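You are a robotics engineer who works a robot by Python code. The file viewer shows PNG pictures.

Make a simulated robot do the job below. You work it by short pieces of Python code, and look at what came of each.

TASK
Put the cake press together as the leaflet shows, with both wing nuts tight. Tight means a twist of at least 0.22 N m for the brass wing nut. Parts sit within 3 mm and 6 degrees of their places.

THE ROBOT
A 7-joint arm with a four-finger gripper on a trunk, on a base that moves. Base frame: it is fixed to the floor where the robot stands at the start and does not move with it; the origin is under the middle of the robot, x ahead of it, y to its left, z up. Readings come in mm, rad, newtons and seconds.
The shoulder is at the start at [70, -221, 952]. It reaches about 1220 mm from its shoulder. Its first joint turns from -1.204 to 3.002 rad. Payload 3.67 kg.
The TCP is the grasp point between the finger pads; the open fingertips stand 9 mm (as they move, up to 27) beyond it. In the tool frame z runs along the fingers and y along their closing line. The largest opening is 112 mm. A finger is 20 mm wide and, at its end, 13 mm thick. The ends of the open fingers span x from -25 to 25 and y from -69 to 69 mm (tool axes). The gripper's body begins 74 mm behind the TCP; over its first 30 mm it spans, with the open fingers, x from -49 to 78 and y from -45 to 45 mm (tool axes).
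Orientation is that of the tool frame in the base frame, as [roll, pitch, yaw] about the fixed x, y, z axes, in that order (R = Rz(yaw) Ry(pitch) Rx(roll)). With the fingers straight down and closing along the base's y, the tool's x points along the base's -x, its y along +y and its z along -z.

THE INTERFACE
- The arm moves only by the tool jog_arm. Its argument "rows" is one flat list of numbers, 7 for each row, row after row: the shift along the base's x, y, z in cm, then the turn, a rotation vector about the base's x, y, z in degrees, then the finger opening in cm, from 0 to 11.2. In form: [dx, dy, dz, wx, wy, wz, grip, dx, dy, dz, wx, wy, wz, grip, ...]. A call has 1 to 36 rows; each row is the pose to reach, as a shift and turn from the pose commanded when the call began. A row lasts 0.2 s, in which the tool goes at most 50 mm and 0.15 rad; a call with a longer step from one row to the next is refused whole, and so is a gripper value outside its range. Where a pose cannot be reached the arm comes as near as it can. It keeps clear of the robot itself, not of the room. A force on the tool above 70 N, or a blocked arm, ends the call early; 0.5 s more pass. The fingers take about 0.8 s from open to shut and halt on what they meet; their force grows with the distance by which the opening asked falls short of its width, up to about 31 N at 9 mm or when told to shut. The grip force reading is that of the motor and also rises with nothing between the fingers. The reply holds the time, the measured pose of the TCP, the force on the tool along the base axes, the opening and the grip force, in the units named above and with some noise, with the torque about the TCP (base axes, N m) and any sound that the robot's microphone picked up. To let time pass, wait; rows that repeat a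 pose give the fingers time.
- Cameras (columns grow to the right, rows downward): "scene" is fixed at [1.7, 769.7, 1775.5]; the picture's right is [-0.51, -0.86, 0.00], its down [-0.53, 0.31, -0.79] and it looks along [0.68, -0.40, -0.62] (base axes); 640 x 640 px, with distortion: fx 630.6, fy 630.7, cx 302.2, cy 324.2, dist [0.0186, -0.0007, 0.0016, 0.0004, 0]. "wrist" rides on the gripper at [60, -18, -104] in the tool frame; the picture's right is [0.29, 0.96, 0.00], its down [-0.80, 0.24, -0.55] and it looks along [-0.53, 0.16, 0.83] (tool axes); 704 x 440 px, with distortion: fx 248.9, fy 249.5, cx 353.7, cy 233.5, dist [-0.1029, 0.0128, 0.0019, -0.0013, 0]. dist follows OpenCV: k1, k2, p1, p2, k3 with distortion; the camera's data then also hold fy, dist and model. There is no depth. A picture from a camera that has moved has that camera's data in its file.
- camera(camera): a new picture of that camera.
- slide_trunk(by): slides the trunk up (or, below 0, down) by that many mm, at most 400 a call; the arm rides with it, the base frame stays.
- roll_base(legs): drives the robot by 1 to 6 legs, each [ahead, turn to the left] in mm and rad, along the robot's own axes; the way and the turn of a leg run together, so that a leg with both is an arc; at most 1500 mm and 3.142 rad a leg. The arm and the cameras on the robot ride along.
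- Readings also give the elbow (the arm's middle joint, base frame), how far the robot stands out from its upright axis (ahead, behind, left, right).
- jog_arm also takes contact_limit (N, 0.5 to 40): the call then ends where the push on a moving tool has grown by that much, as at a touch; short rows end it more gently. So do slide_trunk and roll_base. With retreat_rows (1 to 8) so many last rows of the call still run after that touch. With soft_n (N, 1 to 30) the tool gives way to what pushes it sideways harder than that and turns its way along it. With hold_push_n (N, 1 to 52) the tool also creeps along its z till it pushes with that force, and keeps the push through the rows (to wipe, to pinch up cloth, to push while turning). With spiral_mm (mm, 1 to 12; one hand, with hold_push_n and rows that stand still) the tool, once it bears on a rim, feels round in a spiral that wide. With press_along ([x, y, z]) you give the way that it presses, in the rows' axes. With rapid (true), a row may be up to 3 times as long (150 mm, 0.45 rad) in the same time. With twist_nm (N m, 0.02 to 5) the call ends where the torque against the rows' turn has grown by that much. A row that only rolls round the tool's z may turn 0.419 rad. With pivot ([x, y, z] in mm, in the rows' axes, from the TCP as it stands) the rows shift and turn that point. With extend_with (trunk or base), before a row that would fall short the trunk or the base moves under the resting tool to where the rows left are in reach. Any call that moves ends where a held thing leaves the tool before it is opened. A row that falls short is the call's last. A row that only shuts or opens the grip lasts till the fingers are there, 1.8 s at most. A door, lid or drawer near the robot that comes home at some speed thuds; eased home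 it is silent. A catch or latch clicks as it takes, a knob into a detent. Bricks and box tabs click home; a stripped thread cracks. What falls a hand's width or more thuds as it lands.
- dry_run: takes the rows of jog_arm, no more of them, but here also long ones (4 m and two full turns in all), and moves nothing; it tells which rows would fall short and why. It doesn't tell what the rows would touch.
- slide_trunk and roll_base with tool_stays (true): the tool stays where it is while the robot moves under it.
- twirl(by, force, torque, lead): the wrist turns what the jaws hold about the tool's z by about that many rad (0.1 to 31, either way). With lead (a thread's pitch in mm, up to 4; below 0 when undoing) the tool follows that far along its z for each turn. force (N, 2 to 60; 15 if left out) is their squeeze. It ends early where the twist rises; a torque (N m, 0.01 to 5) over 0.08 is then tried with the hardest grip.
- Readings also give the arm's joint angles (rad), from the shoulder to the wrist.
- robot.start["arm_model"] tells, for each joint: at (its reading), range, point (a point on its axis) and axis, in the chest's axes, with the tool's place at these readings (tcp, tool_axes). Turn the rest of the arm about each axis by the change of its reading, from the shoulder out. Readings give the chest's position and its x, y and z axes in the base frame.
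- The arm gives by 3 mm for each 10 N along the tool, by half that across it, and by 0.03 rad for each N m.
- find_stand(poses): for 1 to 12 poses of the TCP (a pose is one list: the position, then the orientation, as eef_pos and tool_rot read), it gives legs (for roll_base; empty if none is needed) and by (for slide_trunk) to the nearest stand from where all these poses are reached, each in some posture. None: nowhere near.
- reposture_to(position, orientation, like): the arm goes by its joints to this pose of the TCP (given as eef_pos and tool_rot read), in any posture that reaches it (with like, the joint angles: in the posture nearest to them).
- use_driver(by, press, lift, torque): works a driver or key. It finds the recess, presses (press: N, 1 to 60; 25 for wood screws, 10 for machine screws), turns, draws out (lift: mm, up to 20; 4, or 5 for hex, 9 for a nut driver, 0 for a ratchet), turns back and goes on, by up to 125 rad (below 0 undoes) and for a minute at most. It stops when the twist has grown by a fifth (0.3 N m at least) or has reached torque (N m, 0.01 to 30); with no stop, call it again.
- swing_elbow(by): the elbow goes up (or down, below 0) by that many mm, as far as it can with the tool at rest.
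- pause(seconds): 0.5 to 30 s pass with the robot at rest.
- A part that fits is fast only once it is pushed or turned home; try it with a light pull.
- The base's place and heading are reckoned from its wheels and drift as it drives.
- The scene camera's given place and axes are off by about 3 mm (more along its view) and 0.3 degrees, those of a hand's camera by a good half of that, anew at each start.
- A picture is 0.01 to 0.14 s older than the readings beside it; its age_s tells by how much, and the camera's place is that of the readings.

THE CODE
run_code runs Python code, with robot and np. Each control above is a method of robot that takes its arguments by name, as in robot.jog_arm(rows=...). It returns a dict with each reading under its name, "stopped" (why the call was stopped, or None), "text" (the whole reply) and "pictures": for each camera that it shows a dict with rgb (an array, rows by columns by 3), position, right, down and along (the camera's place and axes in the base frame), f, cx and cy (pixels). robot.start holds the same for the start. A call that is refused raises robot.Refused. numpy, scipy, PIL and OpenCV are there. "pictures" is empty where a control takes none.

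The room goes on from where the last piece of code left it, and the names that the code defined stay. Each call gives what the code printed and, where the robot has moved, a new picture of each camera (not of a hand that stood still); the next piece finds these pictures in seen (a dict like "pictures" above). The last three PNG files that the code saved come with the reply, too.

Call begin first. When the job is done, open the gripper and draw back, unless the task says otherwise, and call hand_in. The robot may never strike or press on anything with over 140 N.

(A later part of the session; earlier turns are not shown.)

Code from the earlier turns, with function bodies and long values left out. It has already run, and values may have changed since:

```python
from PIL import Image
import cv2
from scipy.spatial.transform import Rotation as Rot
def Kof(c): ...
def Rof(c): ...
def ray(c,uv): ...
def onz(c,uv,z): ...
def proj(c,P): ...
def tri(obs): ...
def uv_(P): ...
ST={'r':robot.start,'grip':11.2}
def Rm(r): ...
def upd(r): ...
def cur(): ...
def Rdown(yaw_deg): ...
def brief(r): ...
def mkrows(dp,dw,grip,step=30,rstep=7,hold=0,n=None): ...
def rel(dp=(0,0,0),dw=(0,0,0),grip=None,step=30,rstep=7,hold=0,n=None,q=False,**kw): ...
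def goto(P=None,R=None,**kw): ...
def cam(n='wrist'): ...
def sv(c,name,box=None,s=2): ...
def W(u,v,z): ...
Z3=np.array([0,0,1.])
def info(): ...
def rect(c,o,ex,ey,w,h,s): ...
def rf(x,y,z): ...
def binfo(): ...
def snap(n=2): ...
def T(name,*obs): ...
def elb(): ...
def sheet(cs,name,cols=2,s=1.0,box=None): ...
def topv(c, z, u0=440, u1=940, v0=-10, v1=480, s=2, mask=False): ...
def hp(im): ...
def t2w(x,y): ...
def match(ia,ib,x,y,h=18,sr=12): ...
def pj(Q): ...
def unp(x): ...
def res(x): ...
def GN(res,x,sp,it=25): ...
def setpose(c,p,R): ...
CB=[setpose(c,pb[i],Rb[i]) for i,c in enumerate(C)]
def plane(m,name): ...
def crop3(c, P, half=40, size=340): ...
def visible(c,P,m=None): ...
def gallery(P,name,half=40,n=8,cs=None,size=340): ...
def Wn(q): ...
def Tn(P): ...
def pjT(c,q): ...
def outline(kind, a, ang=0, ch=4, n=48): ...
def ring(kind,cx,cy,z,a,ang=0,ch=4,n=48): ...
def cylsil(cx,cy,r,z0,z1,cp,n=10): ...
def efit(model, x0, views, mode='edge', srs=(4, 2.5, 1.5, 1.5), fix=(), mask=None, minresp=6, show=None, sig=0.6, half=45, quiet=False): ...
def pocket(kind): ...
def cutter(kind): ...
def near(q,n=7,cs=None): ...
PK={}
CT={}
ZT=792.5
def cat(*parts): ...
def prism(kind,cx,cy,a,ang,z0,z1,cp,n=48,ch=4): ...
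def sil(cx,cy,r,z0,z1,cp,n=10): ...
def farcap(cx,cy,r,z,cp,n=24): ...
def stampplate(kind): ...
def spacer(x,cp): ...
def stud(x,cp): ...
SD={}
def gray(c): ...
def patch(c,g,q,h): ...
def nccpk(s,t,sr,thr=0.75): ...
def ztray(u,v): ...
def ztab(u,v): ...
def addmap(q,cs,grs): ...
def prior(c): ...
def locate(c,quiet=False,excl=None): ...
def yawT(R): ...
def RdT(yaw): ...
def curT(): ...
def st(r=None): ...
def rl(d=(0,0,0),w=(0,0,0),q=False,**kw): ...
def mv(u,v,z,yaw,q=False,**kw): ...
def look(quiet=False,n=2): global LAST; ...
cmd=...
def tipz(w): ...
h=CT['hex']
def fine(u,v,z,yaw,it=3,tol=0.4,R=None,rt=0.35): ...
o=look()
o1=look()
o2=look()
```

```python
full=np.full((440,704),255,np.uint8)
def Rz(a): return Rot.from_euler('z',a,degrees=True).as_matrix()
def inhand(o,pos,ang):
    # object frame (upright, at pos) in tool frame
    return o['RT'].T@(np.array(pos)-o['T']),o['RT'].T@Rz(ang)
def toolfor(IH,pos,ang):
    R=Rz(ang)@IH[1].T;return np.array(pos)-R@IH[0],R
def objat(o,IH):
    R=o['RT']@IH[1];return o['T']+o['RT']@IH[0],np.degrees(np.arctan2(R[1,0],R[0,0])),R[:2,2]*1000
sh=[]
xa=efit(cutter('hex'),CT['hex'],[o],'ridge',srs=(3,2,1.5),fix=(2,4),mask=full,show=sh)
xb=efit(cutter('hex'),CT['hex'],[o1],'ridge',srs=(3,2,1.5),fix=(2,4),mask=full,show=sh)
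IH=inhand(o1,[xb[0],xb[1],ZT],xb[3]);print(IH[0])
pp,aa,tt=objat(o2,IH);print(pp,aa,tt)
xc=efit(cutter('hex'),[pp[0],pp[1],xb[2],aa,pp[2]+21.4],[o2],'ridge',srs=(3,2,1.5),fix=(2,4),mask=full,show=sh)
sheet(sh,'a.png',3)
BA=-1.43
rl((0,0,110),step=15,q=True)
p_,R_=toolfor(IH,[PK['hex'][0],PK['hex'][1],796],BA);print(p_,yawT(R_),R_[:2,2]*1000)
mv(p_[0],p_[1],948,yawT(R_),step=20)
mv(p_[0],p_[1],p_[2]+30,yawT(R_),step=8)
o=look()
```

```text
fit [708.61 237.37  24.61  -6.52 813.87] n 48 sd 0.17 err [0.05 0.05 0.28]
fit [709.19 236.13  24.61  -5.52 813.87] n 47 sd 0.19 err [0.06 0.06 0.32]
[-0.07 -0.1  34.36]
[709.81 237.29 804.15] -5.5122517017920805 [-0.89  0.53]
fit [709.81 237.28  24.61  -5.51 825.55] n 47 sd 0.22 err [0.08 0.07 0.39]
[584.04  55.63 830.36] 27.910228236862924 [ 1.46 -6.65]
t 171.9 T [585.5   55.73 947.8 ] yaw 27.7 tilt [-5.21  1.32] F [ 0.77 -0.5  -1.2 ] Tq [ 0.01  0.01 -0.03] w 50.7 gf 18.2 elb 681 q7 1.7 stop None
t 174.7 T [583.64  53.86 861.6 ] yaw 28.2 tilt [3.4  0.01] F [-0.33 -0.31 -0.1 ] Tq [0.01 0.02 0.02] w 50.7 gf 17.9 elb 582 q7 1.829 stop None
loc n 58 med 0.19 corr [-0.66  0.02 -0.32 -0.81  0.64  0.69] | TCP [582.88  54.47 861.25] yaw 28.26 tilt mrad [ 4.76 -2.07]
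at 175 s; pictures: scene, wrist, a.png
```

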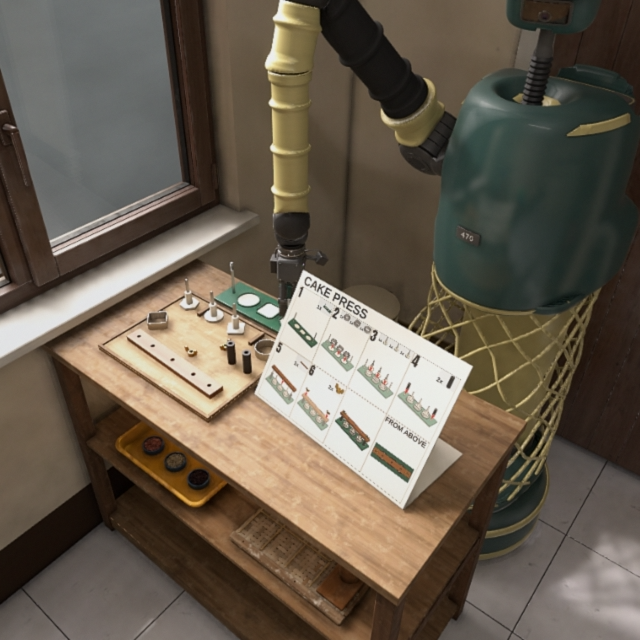

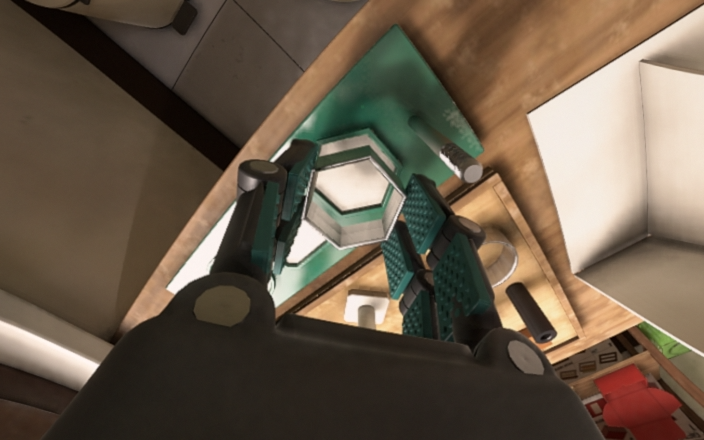

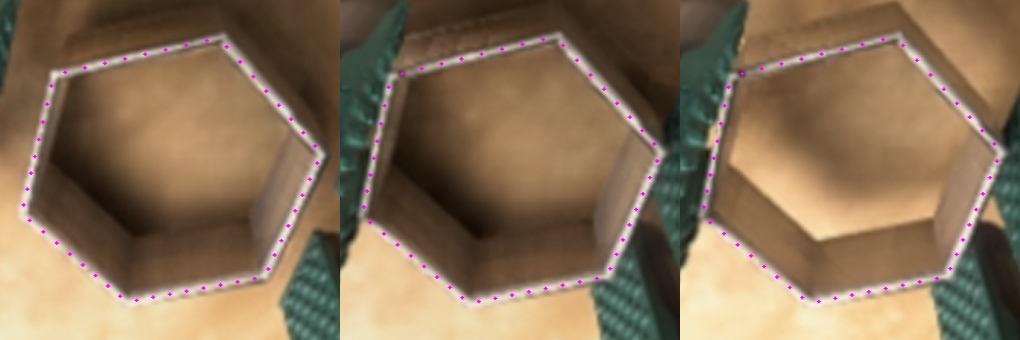

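```python
def overlay(c,ptsets,name,box=None,s=3):
    box=box or (150,0,560,300)
    im=np.array(Image.fromarray(c['rgb']).crop(box).resize((int((box[2]-box[0])*s),int((box[3]-box[1])*s)),Image.BICUBIC))
    for P,col in ptsets:
        for a in pjT(c,P): cv2.circle(im,tuple(np.round(((a+0.5-box[:2])*s-0.5)*16).astype(int)),22,col,-1,cv2.LINE_AA,4)
    if name: Image.fromarray(im).save(name)
    return im
def basepts(c):
    cp=Tn(c['position']);L=[]
    for k in PK:
        x=PK[k].copy();x[5]=799.2;L.append((pocket(k)(x,cp)[0],(255,0,255)))
    for k in SD: L.append((ring('rd',SD[k][0],SD[k][1],892,3,n=12)[0],(255,0,0)));L.append((cylsil(SD[k][0],SD[k][1],4,797,888,cp,20)[0],(255,0,0)))
    return L
def place_align(IH,pos,ang,it=4,tol=0.35):
    for i in range(it+1):
        o=look(True);pp,aa,tt=objat(o,IH);d=np.array(pos)-pp
        R=o['RT']@IH[1];w=Rot.from_matrix(Rz(ang)@R.T).as_rotvec(degrees=True)
        print('  obj err',d,'deg',w)
        if i==it or (np.abs(d[:2]).max()<tol and abs(d[2])<1.2 and np.abs(w).max()<0.5): break
        w=np.where(np.abs(w)>0.4,w*0.8,0);d=d*np.where(np.abs(d)>1.2,0.9,0.7)
        d=d-np.cross(np.radians(w),pp-o['T'])
        rl(d,w,q=True,step=2,rstep=0.5)
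    return o
pp,aa,tt=objat(o,IH)
rl((PK['hex'][0]-pp[0],PK['hex'][1]-pp[1],810-pp[2]),step=2,contact_limit=3)
o=place_align(IH,[PK['hex'][0],PK['hex'][1],803],BA)
overlay(o,basepts(o),'a.png')
```

```text
t 177.3 T [583.27  56.34 843.8 ] yaw 28.3 tilt [ 4.82 -2.62] F [ 0.3  -0.64 -0.5 ] Tq [-0.   -0.01  0.01] w 50.7 gf 18.4 elb 561 q7 1.831 stop None
  obj err [ 0.06 -0.37 -5.77] deg [-0.31  0.21 -0.37]
  obj err [ 0.2  -0.69 -0.62] deg [-0.25  0.18 -0.36]
  obj err [-0.65  0.06 -0.09] deg [-0.33  0.18 -0.32]
  obj err [ 0.39 -0.4   0.14] deg [-0.24  0.21 -0.4 ]
  obj err [ 0.14 -0.49 -0.3 ] deg [-0.25  0.22 -0.37]
at 182 s; pictures: scene, wrist, a.png
```

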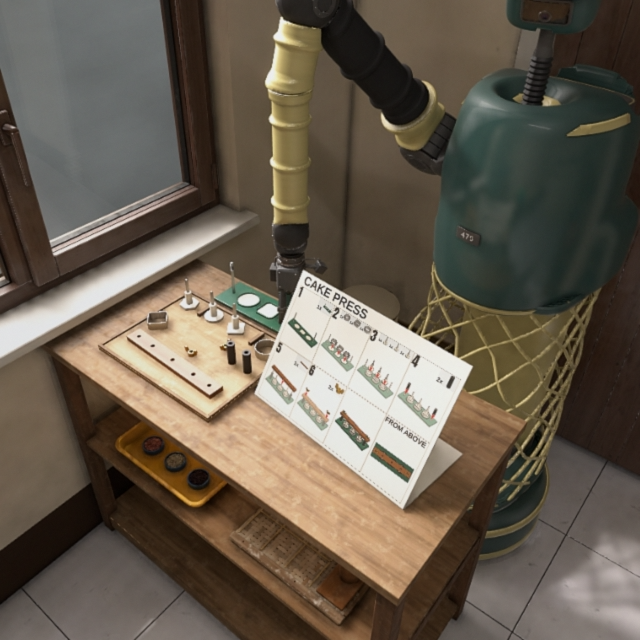

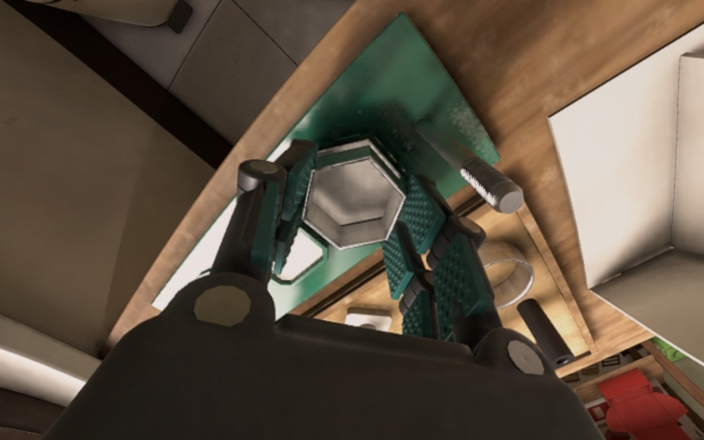

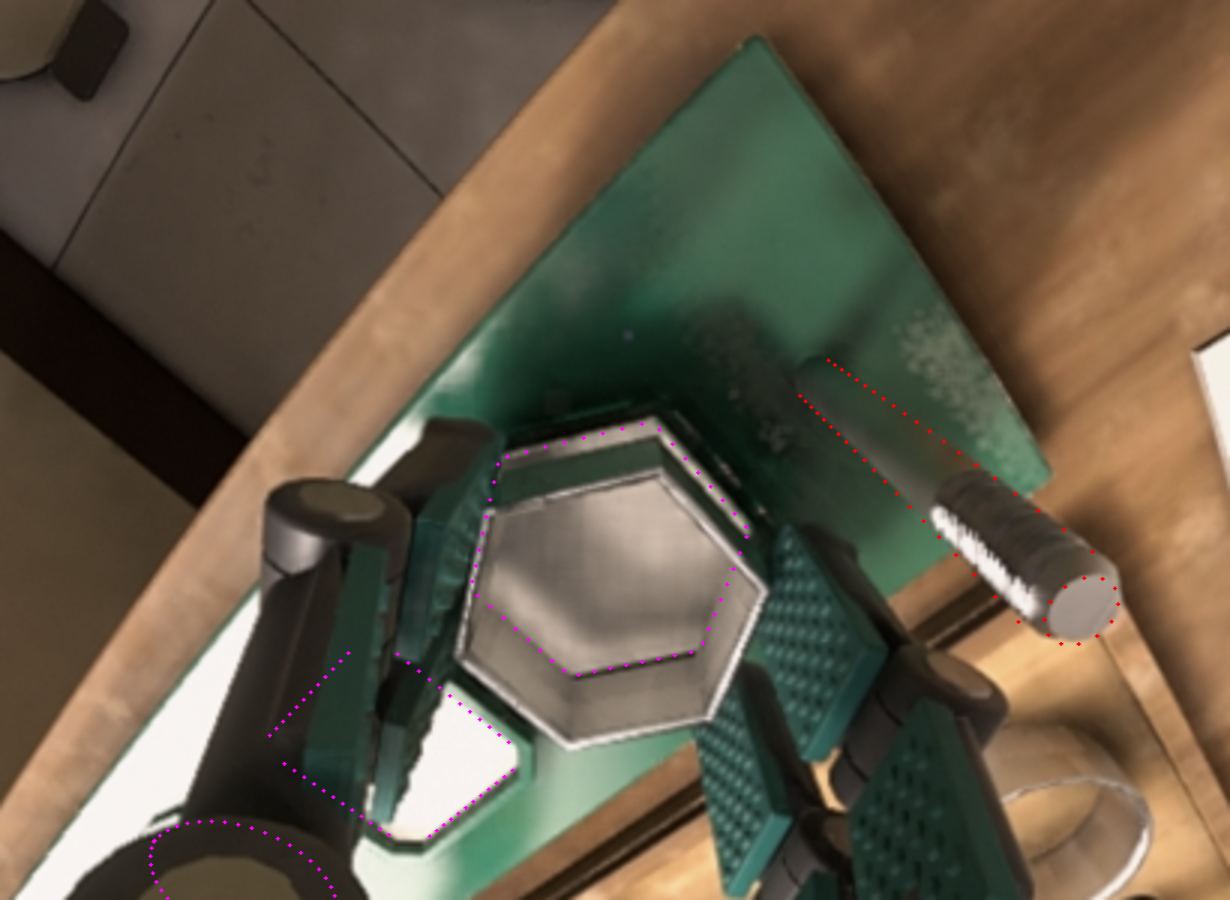

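```python
r=rl((0.1,-0.3,-11),step=0.8,contact_limit=3)
o=look();print(objat(o,IH));st()
overlay(o,basepts(o),'a.png')
```

```text
t 185.1 T [585.34  54.72 830.3 ] yaw 28.3 tilt [ 2.99 -1.34] F [-1.97 -0.13  1.  ] Tq [0.01 0.07 0.  ] w 50.7 gf 18.1 elb 544 q7 1.824 stop stopped in row 12: the force on the tool changed by as much as was asked; the commanded pose now lies on the row's line, as far along as the tool got
    stopped in row 12: the force on the tool changed by as much as was asked; the commanded pose now lies on the row's line, as far along as the tool got
loc n 46 med 0.28 corr [-0.34 -0.12 -0.1  -0.43  0.52  0.25] | TCP [584.73  54.69 829.88] yaw 28.23 tilt mrad [ 2.52 -2.36]
(array([584.93,  54.55, 795.52]), np.float64(-1.1089915510569828), array([-1.03, -4.28]))
t 185.6 T [585.34  54.72 830.3 ] yaw 28.3 tilt [ 2.99 -1.34] F [-0.59  0.27  1.22] Tq [-0.02  0.06  0.  ] w 50.7 gf 17.7 elb 544 q7 1.824 stop None
at 186 s; pictures: scene, wrist, a.png
```

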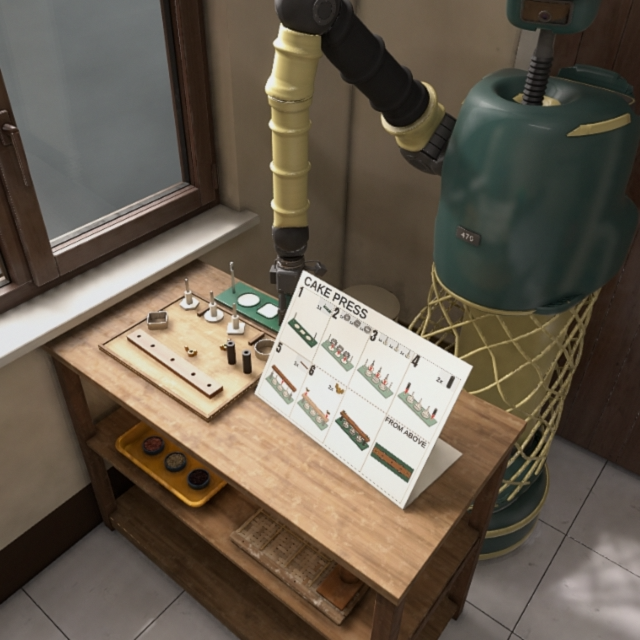

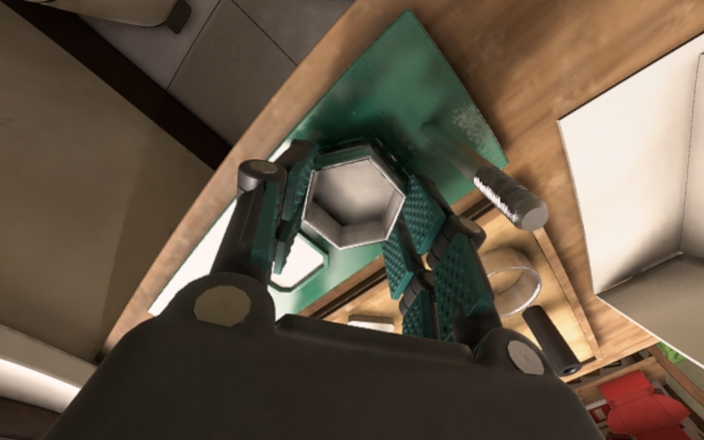

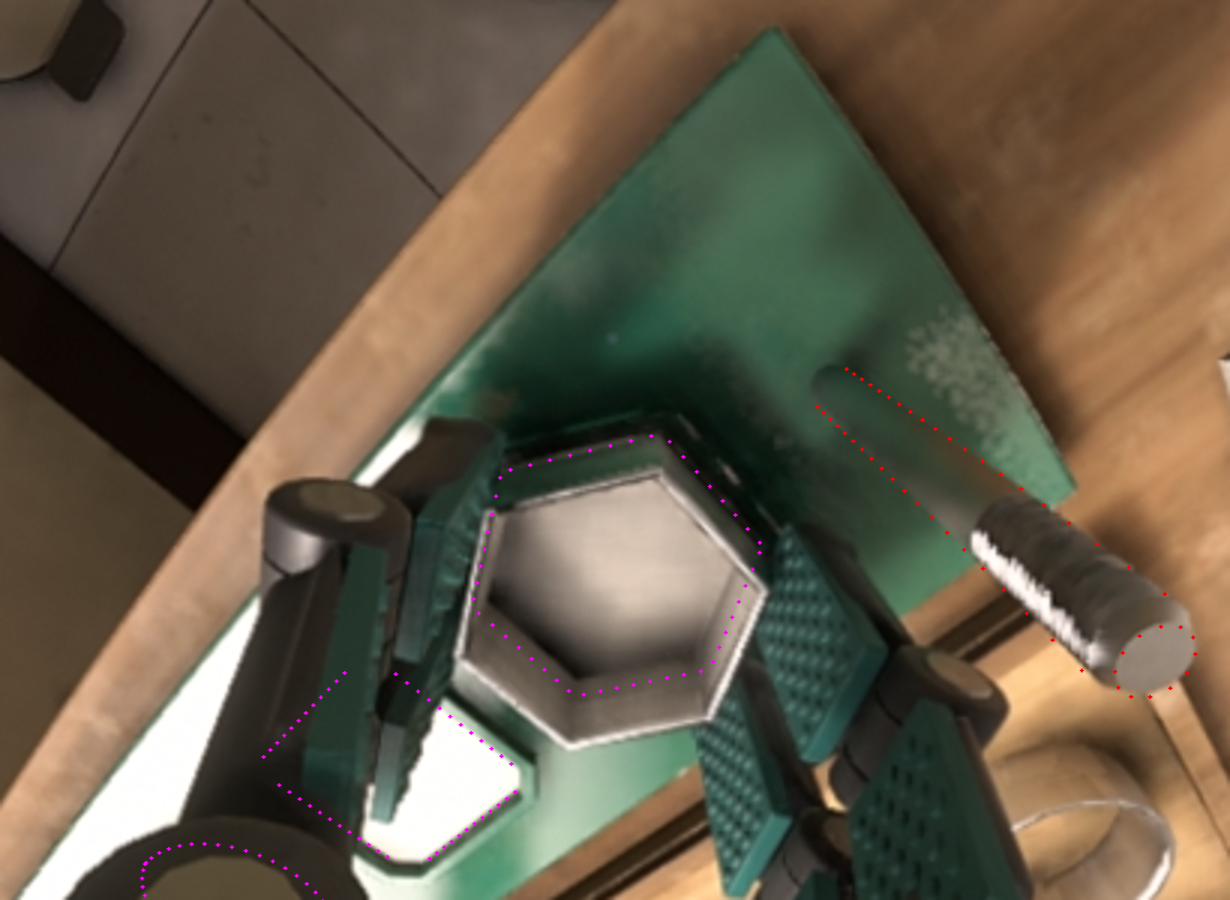

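```python
rl((-0.6,0.6,0.2),n=2,q=True)
o=look();print(objat(o,IH))
rl(grip=62,n=1,hold=1,q=True)
rl((0,0,25),step=3,q=True)
o=look();sh=[]
xh=efit(cutter('hex'),[584.2,55.3,24.61,BA,817.2],[o],'ridge',srs=(3,2,1.5),fix=(2,),mask=full,show=sh)
rl((0,0,90),step=15,q=True)
s=CT['sq'];print(s)
mv(720,200,945,20,q=True,step=25)
mv(s[0],s[1],930,s[3]-90,grip=62,step=25)
o=look()
sheet(sh,'a.png',1)
```

```text
loc n 50 med 0.29 corr [-0.18 -0.1  -0.24 -0.75  0.94 -0.61] | TCP [583.62  55.74 830.19] yaw 28.33 tilt mrad [ 5.71 -3.03]
(array([583.93,  55.58, 795.83]), np.float64(-1.0119515151974503), array([-4.21, -3.61]))
loc n 61 med 0.19 corr [ 0.61 -0.49 -0.47 -0.46  1.65 -0.3 ] | TCP [583.94  55.41 855.27] yaw 28.32 tilt mrad [ 4.63 -3.02]
fit [583.95  55.38  24.61  -0.68 817.23] n 48 sd 0.24 err [0.15 0.15 0.52 0.41]
[846.09 265.22  23.11  45.08 814.08]
t 196.5 T [845.95 266.35 928.8 ] yaw -45.2 tilt [-1.13 -1.12] F [ 0.17  0.47 -0.5 ] Tq [ 0.03 -0.02 -0.01] w 61.6 gf 0.1 elb 753 q7 2.126 stop None
loc n 214 med 0.14 corr [ 0.62 -0.25  0.29  0.64  1.   -0.45] | TCP [846.28 265.22 929.12] yaw -45.15 tilt mrad [-0.27  1.87]
at 197 s; pictures: scene, wrist, a.png
```

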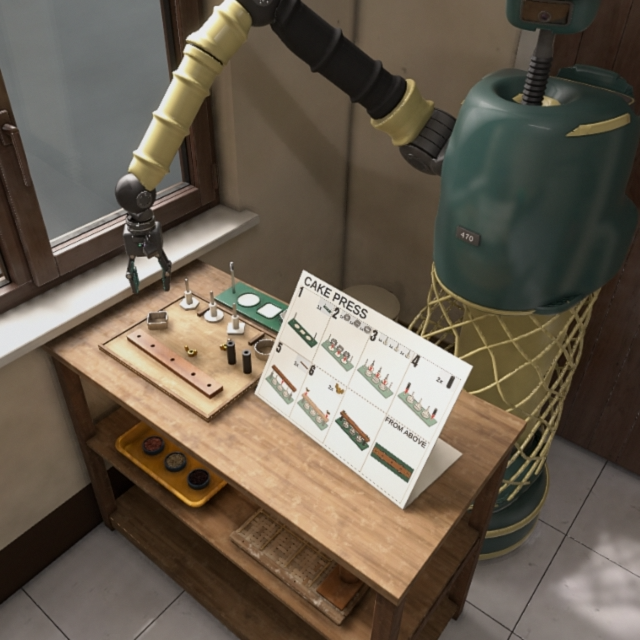

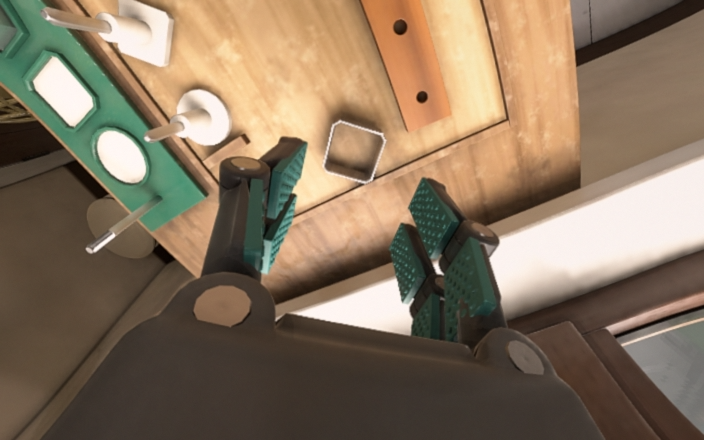

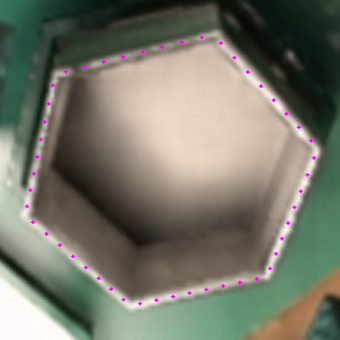

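```python
def bar_holes(x,cp):
    a=np.radians(x[2]);e=np.array([np.cos(a),np.sin(a)]);L=[]
    for s,r in zip((-x[5],-x[4],0,x[4],x[5]),(x[7],x[6],x[6],x[6],x[7])):
        P,N=ring('rd',x[0]+s*e[0],x[1]+s*e[1],x[3],r,n=16);L.append((P,N,np.cross(Z3,N),np.ones(16,bool)))
    return cat(*L)
sh=[]
BAR=efit(bar_holes,[704.5,348.3,-4.17,806,74,128,5.1,4.6],[CB[i] for i in (0,7,8,9,10,11,2,3)]+[o],'dark',srs=(3,2,1.5))
ims=[]
for z in (796,799,802):
    ims.append(np.hstack([topv(c,z,860,910,220,290,5) for c in (o,CB[9],CB[11],CB[0],CB[2])]))
Image.fromarray(np.vstack(ims)).save('a.png')
ims=[]
for z in (796,799,802):
    ims.append(np.hstack([topv(c,z,490,620,115,195,3.5) for c in (CB[8],CB[13],CB[0])]))
Image.fromarray(np.vstack(ims)).save('b.png')
```

```text
fit [704.48 347.19  -4.16 806.36  74.03 128.02   5.     4.48] n 487 sd 0.14 err [0.02 0.04 0.02 0.08 0.04 0.05 0.02 0.03]
at 197 s; pictures: a.png, b.png
```

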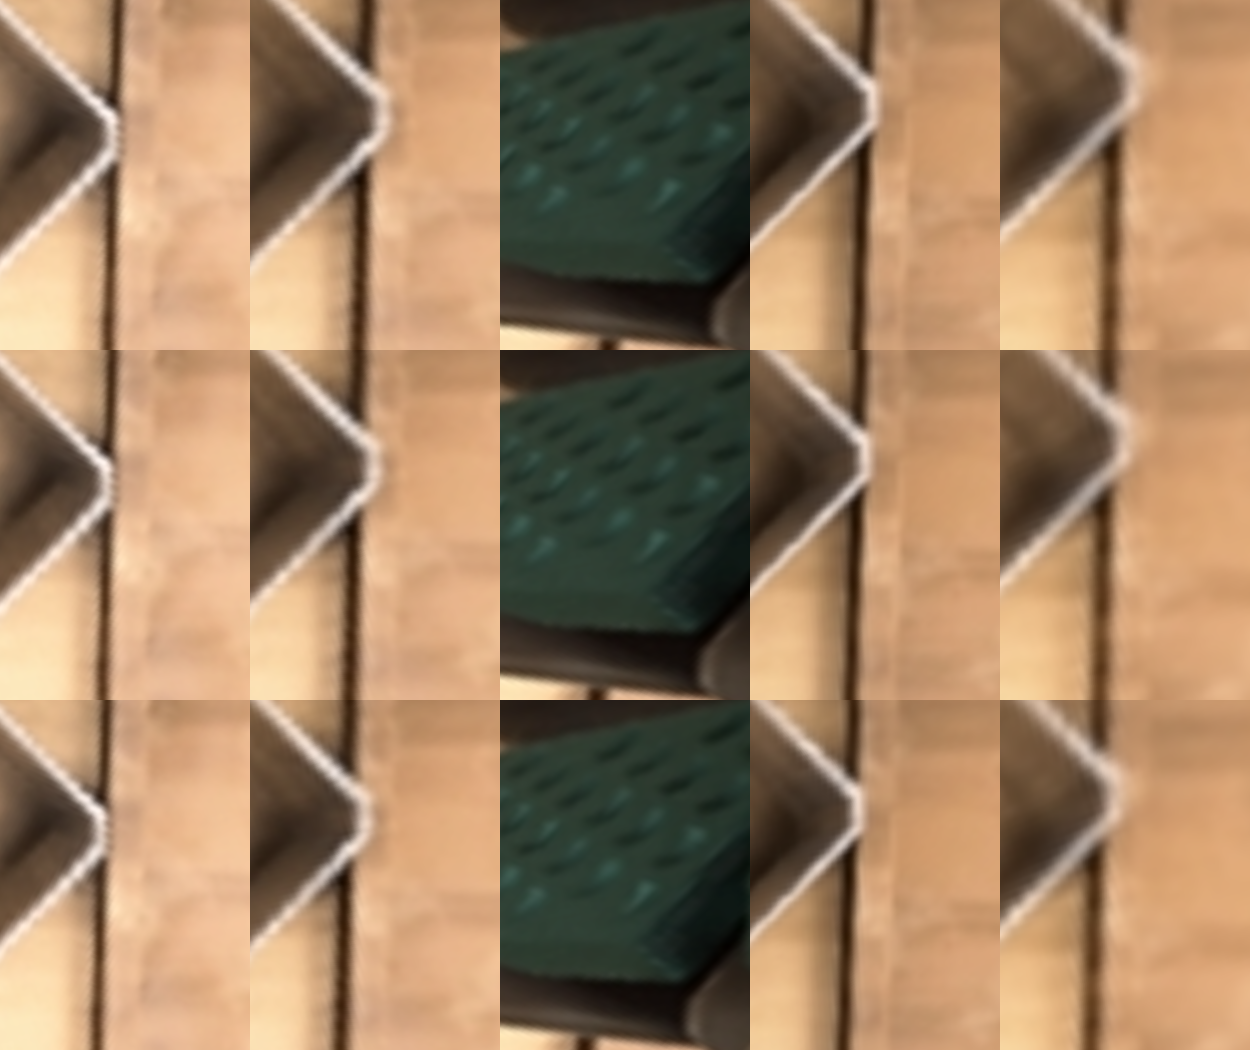

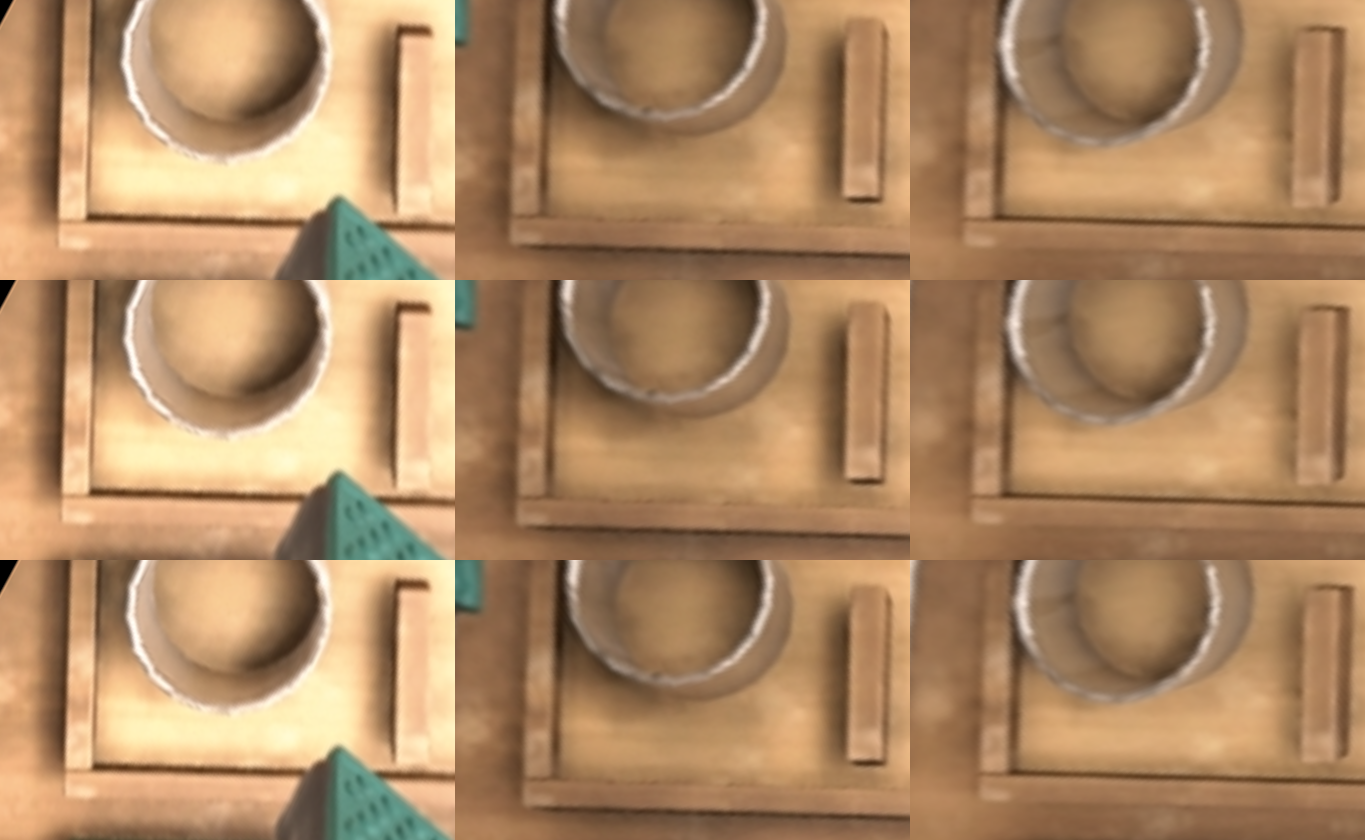

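```python
def pick_cutter(kind,x,yaw,wo,wg,zg):
    rl(grip=wo,n=1,q=True)
    mv(x[0],x[1],850,yaw,step=8,q=True)
    o=fine(x[0],x[1],846,yaw,it=2,tol=0.6,rt=0.5)
    r=rl((0,0,zg-o['T'][2]),step=2,contact_limit=3)
    if r['stopped']: return None
    rl(grip=wg+9,n=1,q=True);rl(grip=wg,n=1,hold=1)
    o1=look();sh=[]
    xb=efit(cutter(kind),x,[o1],'ridge',srs=(4,3,2,1.5),fix=(2,3,4) if kind=='rd' else (2,4),mask=full,show=sh)
    IH=inhand(o1,[xb[0],xb[1],ZT],xb[3]);print('in hand',IH[0])
    rl((0,0,12),step=2)
    o2=look();pp,aa,tt=objat(o2,IH);print(pp,aa,tt)
    xc=efit(cutter(kind),[pp[0],pp[1],xb[2],aa,pp[2]+x[4]-ZT],[o2],'ridge',srs=(3,2,1.5),fix=(2,3,4) if kind=='rd' else (2,4),mask=full,show=sh)
    sheet(sh,'a.png',2)
    return IH
IH=pick_cutter('sq',CT['sq'],CT['sq'][3]-90,59,42,828.2)
```

```text
err [-0.01  0.82 -3.81] deg [-0.08 -0.05  0.23]
  err [ 0.23  0.42 -0.04] deg [-0.1  -0.06  0.24]
t 203.9 T [845.5  265.99 828.8 ] yaw -45.1 tilt [0.42 0.42] F [-0.44 -0.05  0.5 ] Tq [ 0.   -0.02  0.02] w 58.7 gf 0.0 elb 766 q7 2.135 stop None
t 205.3 T [845.99 264.74 828.2 ] yaw -44.7 tilt [-2.55  1.69] F [0.13 0.09 0.05] Tq [-0.    0.02 -0.03] w 48.1 gf 18.0 elb 768 q7 2.126 stop None
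loc n 175 med 0.27 corr [-0.73 -0.63 -0.25 -0.56 -0.28 -0.17] | TCP [845.21 264.71 827.98] yaw -44.64 tilt mrad [-2.28  1.64]
fit [845.72 264.67  23.11  45.58 814.08] n 48 sd 0.11 err [0.03 0.03 0.13]
in hand [-0.48  0.35 35.48]
t 207.5 T [844.46 265.2  839.8 ] yaw -44.7 tilt [-1.84  0.99] F [-0.09 -0.82 -1.5 ] Tq [-0.01  0.03  0.  ] w 48.1 gf 19.4 elb 763 q7 2.122 stop None
loc n 196 med 0.23 corr [-0.61  0.4  -0.1  -1.05  0.69  0.28] | TCP [844.99 265.85 839.86] yaw -44.64 tilt mrad [-2.14  1.41]
[845.5  265.81 804.38] 45.585231511539476 [-0.14  0.23]
fit [845.5  265.81  23.11  45.59 825.95] n 47 sd 0.11 err [0.03 0.03 0.13]
at 208 s; pictures: scene, wrist, a.png
```

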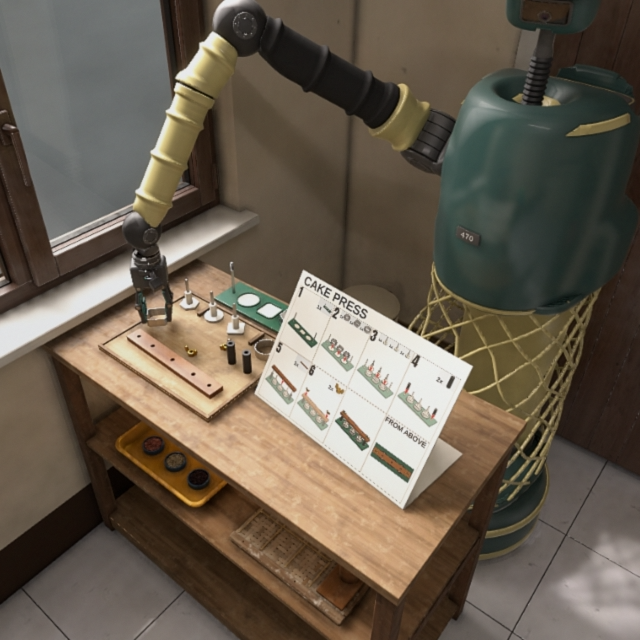

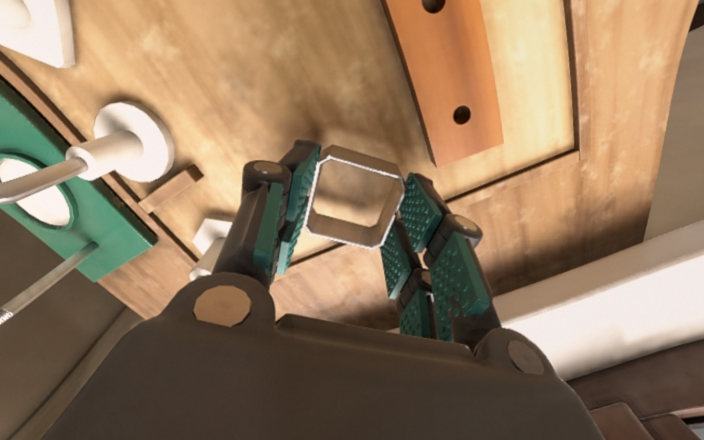

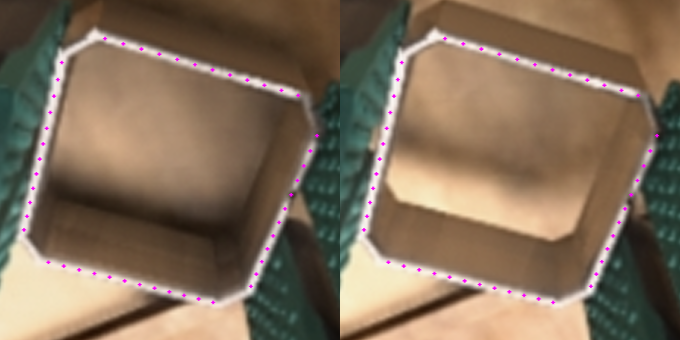

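```python
def carry(IH,pos,ang,zup=950,zlow=810):
    p,R=curT()
    rl((0,0,zup-p[2]),step=15,q=True)
    p_,R_=toolfor(IH,pos,ang)
    mv(p_[0],p_[1],zup,yawT(R_),step=20,q=True)
    mv(p_[0],p_[1],p_[2]+(zlow-pos[2])+16,yawT(R_),step=8)
    o=look();pp,aa,tt=objat(o,IH)
    rl((pos[0]-pp[0],pos[1]-pp[1],zlow-pp[2]),step=2,contact_limit=3)
carry(IH,[PK['sq'][0],PK['sq'][1],795.6],BA+90,zlow=806)
o=place_align(IH,[PK['sq'][0],PK['sq'][1],803],BA+90,it=3)
overlay(o,basepts(o),'a.png')
```

```text
t 216.3 T [658.31  53.96 857.7 ] yaw -1.8 tilt [-1.85  4.65] F [ 0.01  0.32 -0.6 ] Tq [0.   0.   0.01] w 48.1 gf 18.7 elb 651 q7 1.913 stop None
loc n 88 med 0.13 corr [-0.88 -1.21  0.15 -0.62  0.4  -1.6 ] | TCP [657.11  52.95 857.65] yaw -1.78 tilt mrad [-2.65  2.65]
t 218.9 T [657.45  53.96 841.2 ] yaw -1.7 tilt [0.14 4.59] F [-0.25  0.2  -0.3 ] Tq [-0.02  0.04  0.01] w 48.1 gf 18.5 elb 648 q7 1.915 stop None
  obj err [ 0.42  0.06 -2.98] deg [-0.16  0.01  0.11]
  obj err [-0.32  0.03 -0.18] deg [-0.17  0.    0.13]
at 221 s; pictures: scene, wrist, a.png
```

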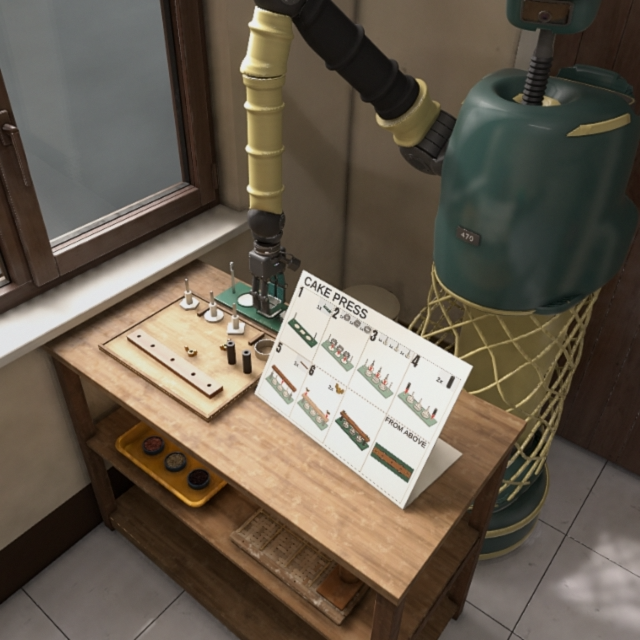

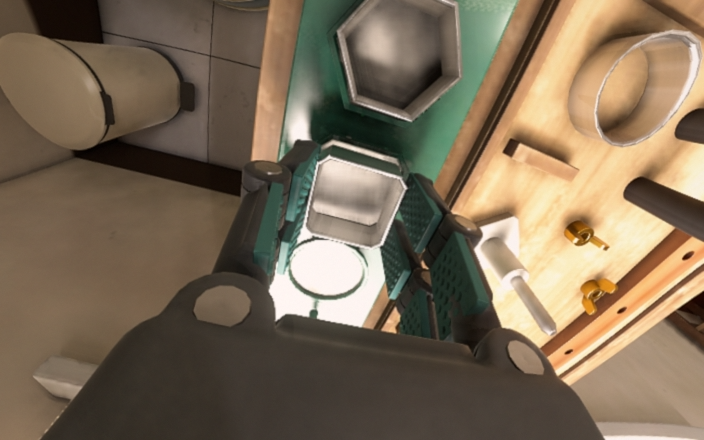

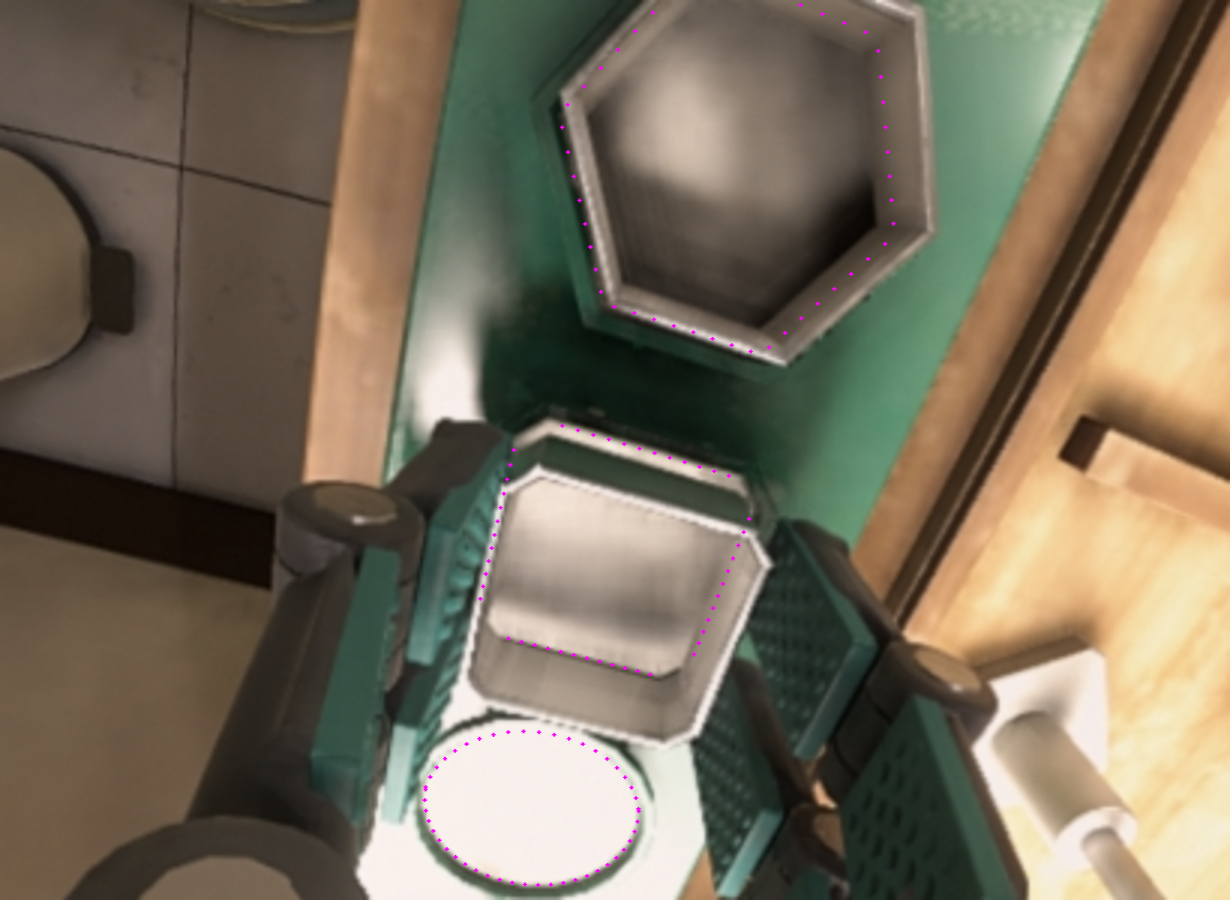

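```python
def setdown(IH,pos,zfloor,wo,lim=3,extra=3):
    pp,aa,tt=objat(LAST,IH)
    r=rl((0.6*(pos[0]-pp[0]),0.6*(pos[1]-pp[1]),zfloor-extra-pp[2]),step=0.8,contact_limit=lim,q=True)
    o=look(True);pp,aa,tt=objat(o,IH);print('obj',pp,aa,tt)
    if pp[2]>zfloor+1.2: print('NOT SEATED');return False
    d=np.array(pos[:2])-pp[:2]
    if np.abs(d).max()>0.45:
        rl((0.75*d[0],0.75*d[1],0.2),n=2,q=True);o=look(True);print('obj',*objat(o,IH))
    rl(grip=wo,n=1,hold=1,q=True);return True
if setdown(IH,PK['sq'],795.6,59):
    rl((0,0,25),step=3,q=True)
    o=look();sh=[]
    xs=efit(cutter('sq'),[658.1,53.5,23.11,BA,817.3],[o],'ridge',srs=(3,2,1.5),fix=(2,),mask=full,show=sh)
    sheet(sh,'a.png',1)
    rl((0,0,90),step=15,q=True)
    c=CT['rd']
    mv(c[0]+30,c[1],945,70,step=25)
    o=look()
```

```text
t 223.7 T [657.86  53.91 832.5 ] yaw -1.8 tilt [-2.89  3.68] F [ 0.76  0.04 -0.4 ] Tq [ 0.02 -0.04  0.02] w 48.1 gf 18.1 elb 642 q7 1.911 stop stopped in row 13: the force on the tool changed by as much as was asked; the commanded pose now lies on the row's line, as far along as the tool got
    stopped in row 13: the force on the tool changed by as much as was asked; the commanded pose now lies on the row's line, as far along as the tool got
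obj [657.85  53.06 796.16] 88.47525702330198 [ 0.15 -2.08]
obj [658.26  53.24 796.56] 88.46192918085151 [ 0.09 -2.66]
loc n 87 med 0.11 corr [ 0.07 -0.19 -0.43 -1.02 -0.17  0.59] | TCP [658.04  53.74 856.93] yaw -1.77 tilt mrad [3.41 7.54]
fit [658.62  53.01  23.11  -1.28 817.95] n 48 sd 0.15 err [0.11 0.05 0.22 0.25]
t 233.3 T [587.99 186.7  944.8 ] yaw 70.1 tilt [ 5.6  -0.96] F [-0.35 -0.94  0.4 ] Tq [-0.04 -0.02  0.03] w 58.8 gf 0.1 elb 746 q7 0.988 stop None
loc n 207 med 0.12 corr [ 0.56 -0.22 -0.18 -1.23 -0.42  1.65] | TCP [587.24 186.44 943.99] yaw 70.19 tilt mrad [ 5.77 -2.66]
at 234 s; pictures: scene, wrist, a.png
```

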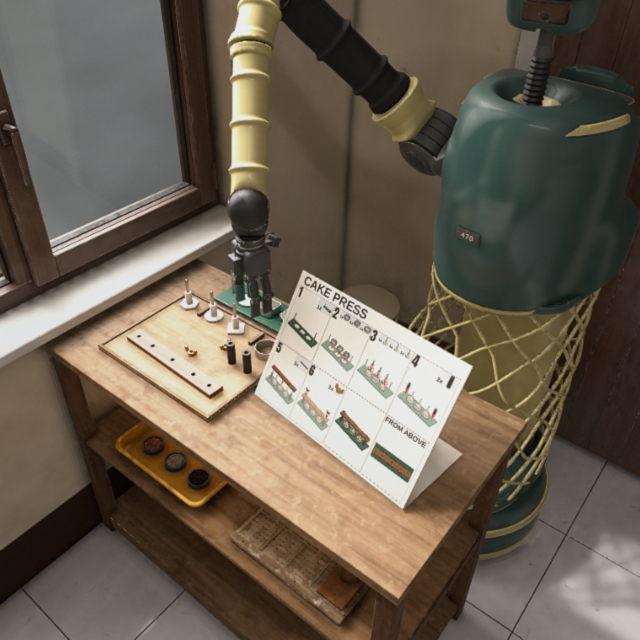

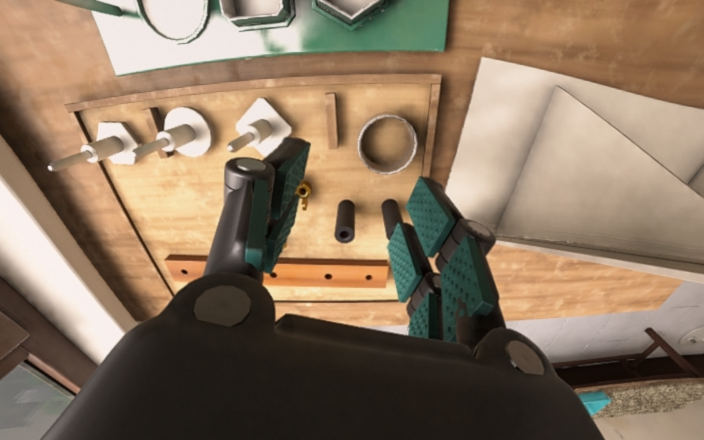

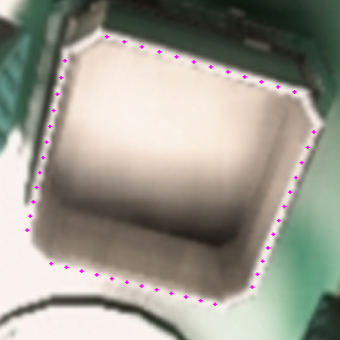

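```python
P,e=tri([(LAST,(483,58)),(CB[13],(524,148))]);print(Tn(P),e)
mv(c[0],c[1],930,80,step=10,q=True)
IH=pick_cutter('rd',CT['rd'],80,66,49,827.6)
```

```text
[463.24 111.61 782.38] [0.06, 0.05]
  err [ 0.33  1.18 -4.05] deg [ 0.16 -0.13 -0.34]
  err [ 0.13 -0.33 -0.38] deg [ 0.16 -0.13 -0.34]
t 242.3 T [555.95 183.09 827.2 ] yaw 80.4 tilt [-1.08 -2.86] F [ 0.3   0.53 -0.1 ] Tq [-0.03  0.   -0.01] w 65.4 gf 0.0 elb 704 q7 1.054 stop None
t 243.7 T [555.97 182.55 826.6 ] yaw 80.4 tilt [-1.08 -2.86] F [-0.45 -0.14  0.19] Tq [0.   0.03 0.01] w 54.5 gf 16.7 elb 706 q7 1.052 stop None
loc n 140 med 0.13 corr [-0.03  1.35  0.62 -0.21  0.77 -0.06] | TCP [556.25 183.81 827.74] yaw 80.37 tilt mrad [-2.71 -3.04]
fit [556.28 183.66  26.67   0.   814.07] n 45 sd 0.61 err [0.4  0.27]
in hand [ 0.02 -0.13 35.24]
t 245.9 T [556.58 183.93 840.4 ] yaw 80.4 tilt [-1.08 -2.86] F [-0.74 -0.26 -1.1 ] Tq [-0.   -0.01  0.01] w 54.5 gf 17.3 elb 709 q7 1.033 stop None
loc n 157 med 0.12 corr [-0.16  0.25 -0.78 -0.5   1.12 -0.39] | TCP [556.54 183.69 839.34] yaw 80.37 tilt mrad [-2.79 -3.04]
[556.57 183.54 804.1 ] 0.00022778440764305335 [0.08 0.01]
fit [556.74 183.59  26.67   0.   825.67] n 45 sd 0.69 err [0.36 0.45]
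at 246 s; pictures: scene, wrist, a.png
```

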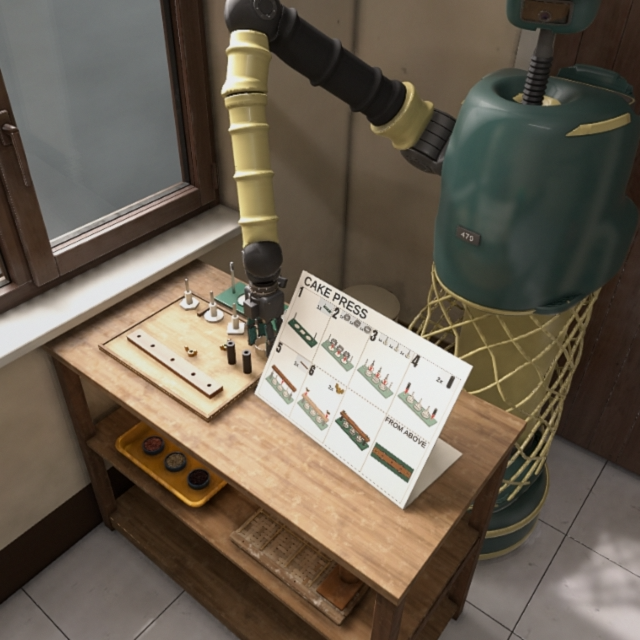

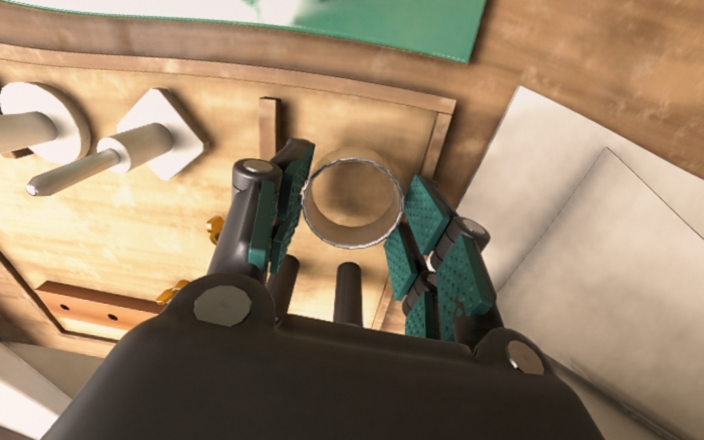

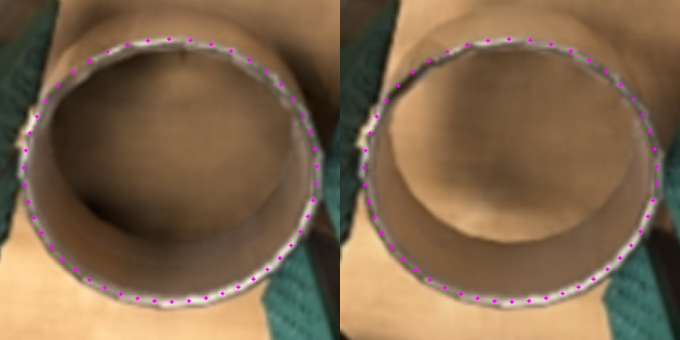

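```python
RD=[732.05,51.72]
carry(IH,RD+[795.8],-75,zlow=806)
o=place_align(IH,RD+[803],-75,it=3)
overlay(o,basepts(o),'b.png')
if setdown(IH,RD,795.8,65):
    rl((0,0,25),step=3,q=True)
    o=look();sh=[]
    xr=efit(cutter('rd'),RD+[26.67,0,817.6],[o],'ridge',srs=(3,2,1.5),fix=(2,3),mask=full,show=sh)
    sheet(sh,'a.png',1)
    rl((0,0,90),step=15,q=True)
```

```text
t 253.9 T [731.68  51.98 856.  ] yaw 5.1 tilt [-3.13  1.32] F [-0.15  0.16 -1.  ] Tq [-0.04 -0.    0.  ] w 54.5 gf 16.5 elb 736 q7 1.726 stop None
loc n 145 med 0.13 corr [ 0.03 -0.53  0.46 -0.01  0.5  -1.45] | TCP [731.85  50.41 857.13] yaw 4.99 tilt mrad [-2.35  1.49]
t 256.3 T [732.65  51.73 841.5 ] yaw 5.1 tilt [-1.14  1.5 ] F [ 0.14 -0.48 -0.8 ] Tq [ 0.02 -0.01  0.  ] w 54.5 gf 16.6 elb 732 q7 1.733 stop None
  obj err [-0.25 -0.28 -3.7 ] deg [0.04 0.07 0.39]
  obj err [ 0.49 -0.01  0.11] deg [0.03 0.08 0.4 ]
  obj err [0.5  0.   0.13] deg [0.04 0.08 0.4 ]
  obj err [ 0.03 -0.05 -0.26] deg [ 0.03  0.05 -0.1 ]
Traceback (most recent call last):
  File "code44", line 5, in <module>
    overlay(o,basepts(o),'b.png')
    ~~~~~~~^^^^^^^^^^^^^^^^^^^^^^
  File "code36", line 6, in overlay
    for a in pjT(c,P): cv2.circle(im,tuple(np.round(((a+0.5-box[:2])*s-0.5)*16).astype(int)),22,col,-1,cv2.LINE_AA,4)
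                       ~~~~~~~~~~^^^^^^^^^^^^^^^^^^^^^^^^^^^^^^^^^^^^^^^^^^^^^^^^^^^^^^^^^^^^^^^^^^^^^^^^^^^^^^^^^^^^
cv2.error: OpenCV(4.12.0) :-1: error: (-5:Bad argument) in function 'circle'
> Overload resolution failed:
>  - Can't parse 'center'. Sequence item with index 1 has a wrong type
>  - Can't parse 'center'. Sequence item with index 1 has a wrong type
at 260 s; pictures: scene, wrist
```

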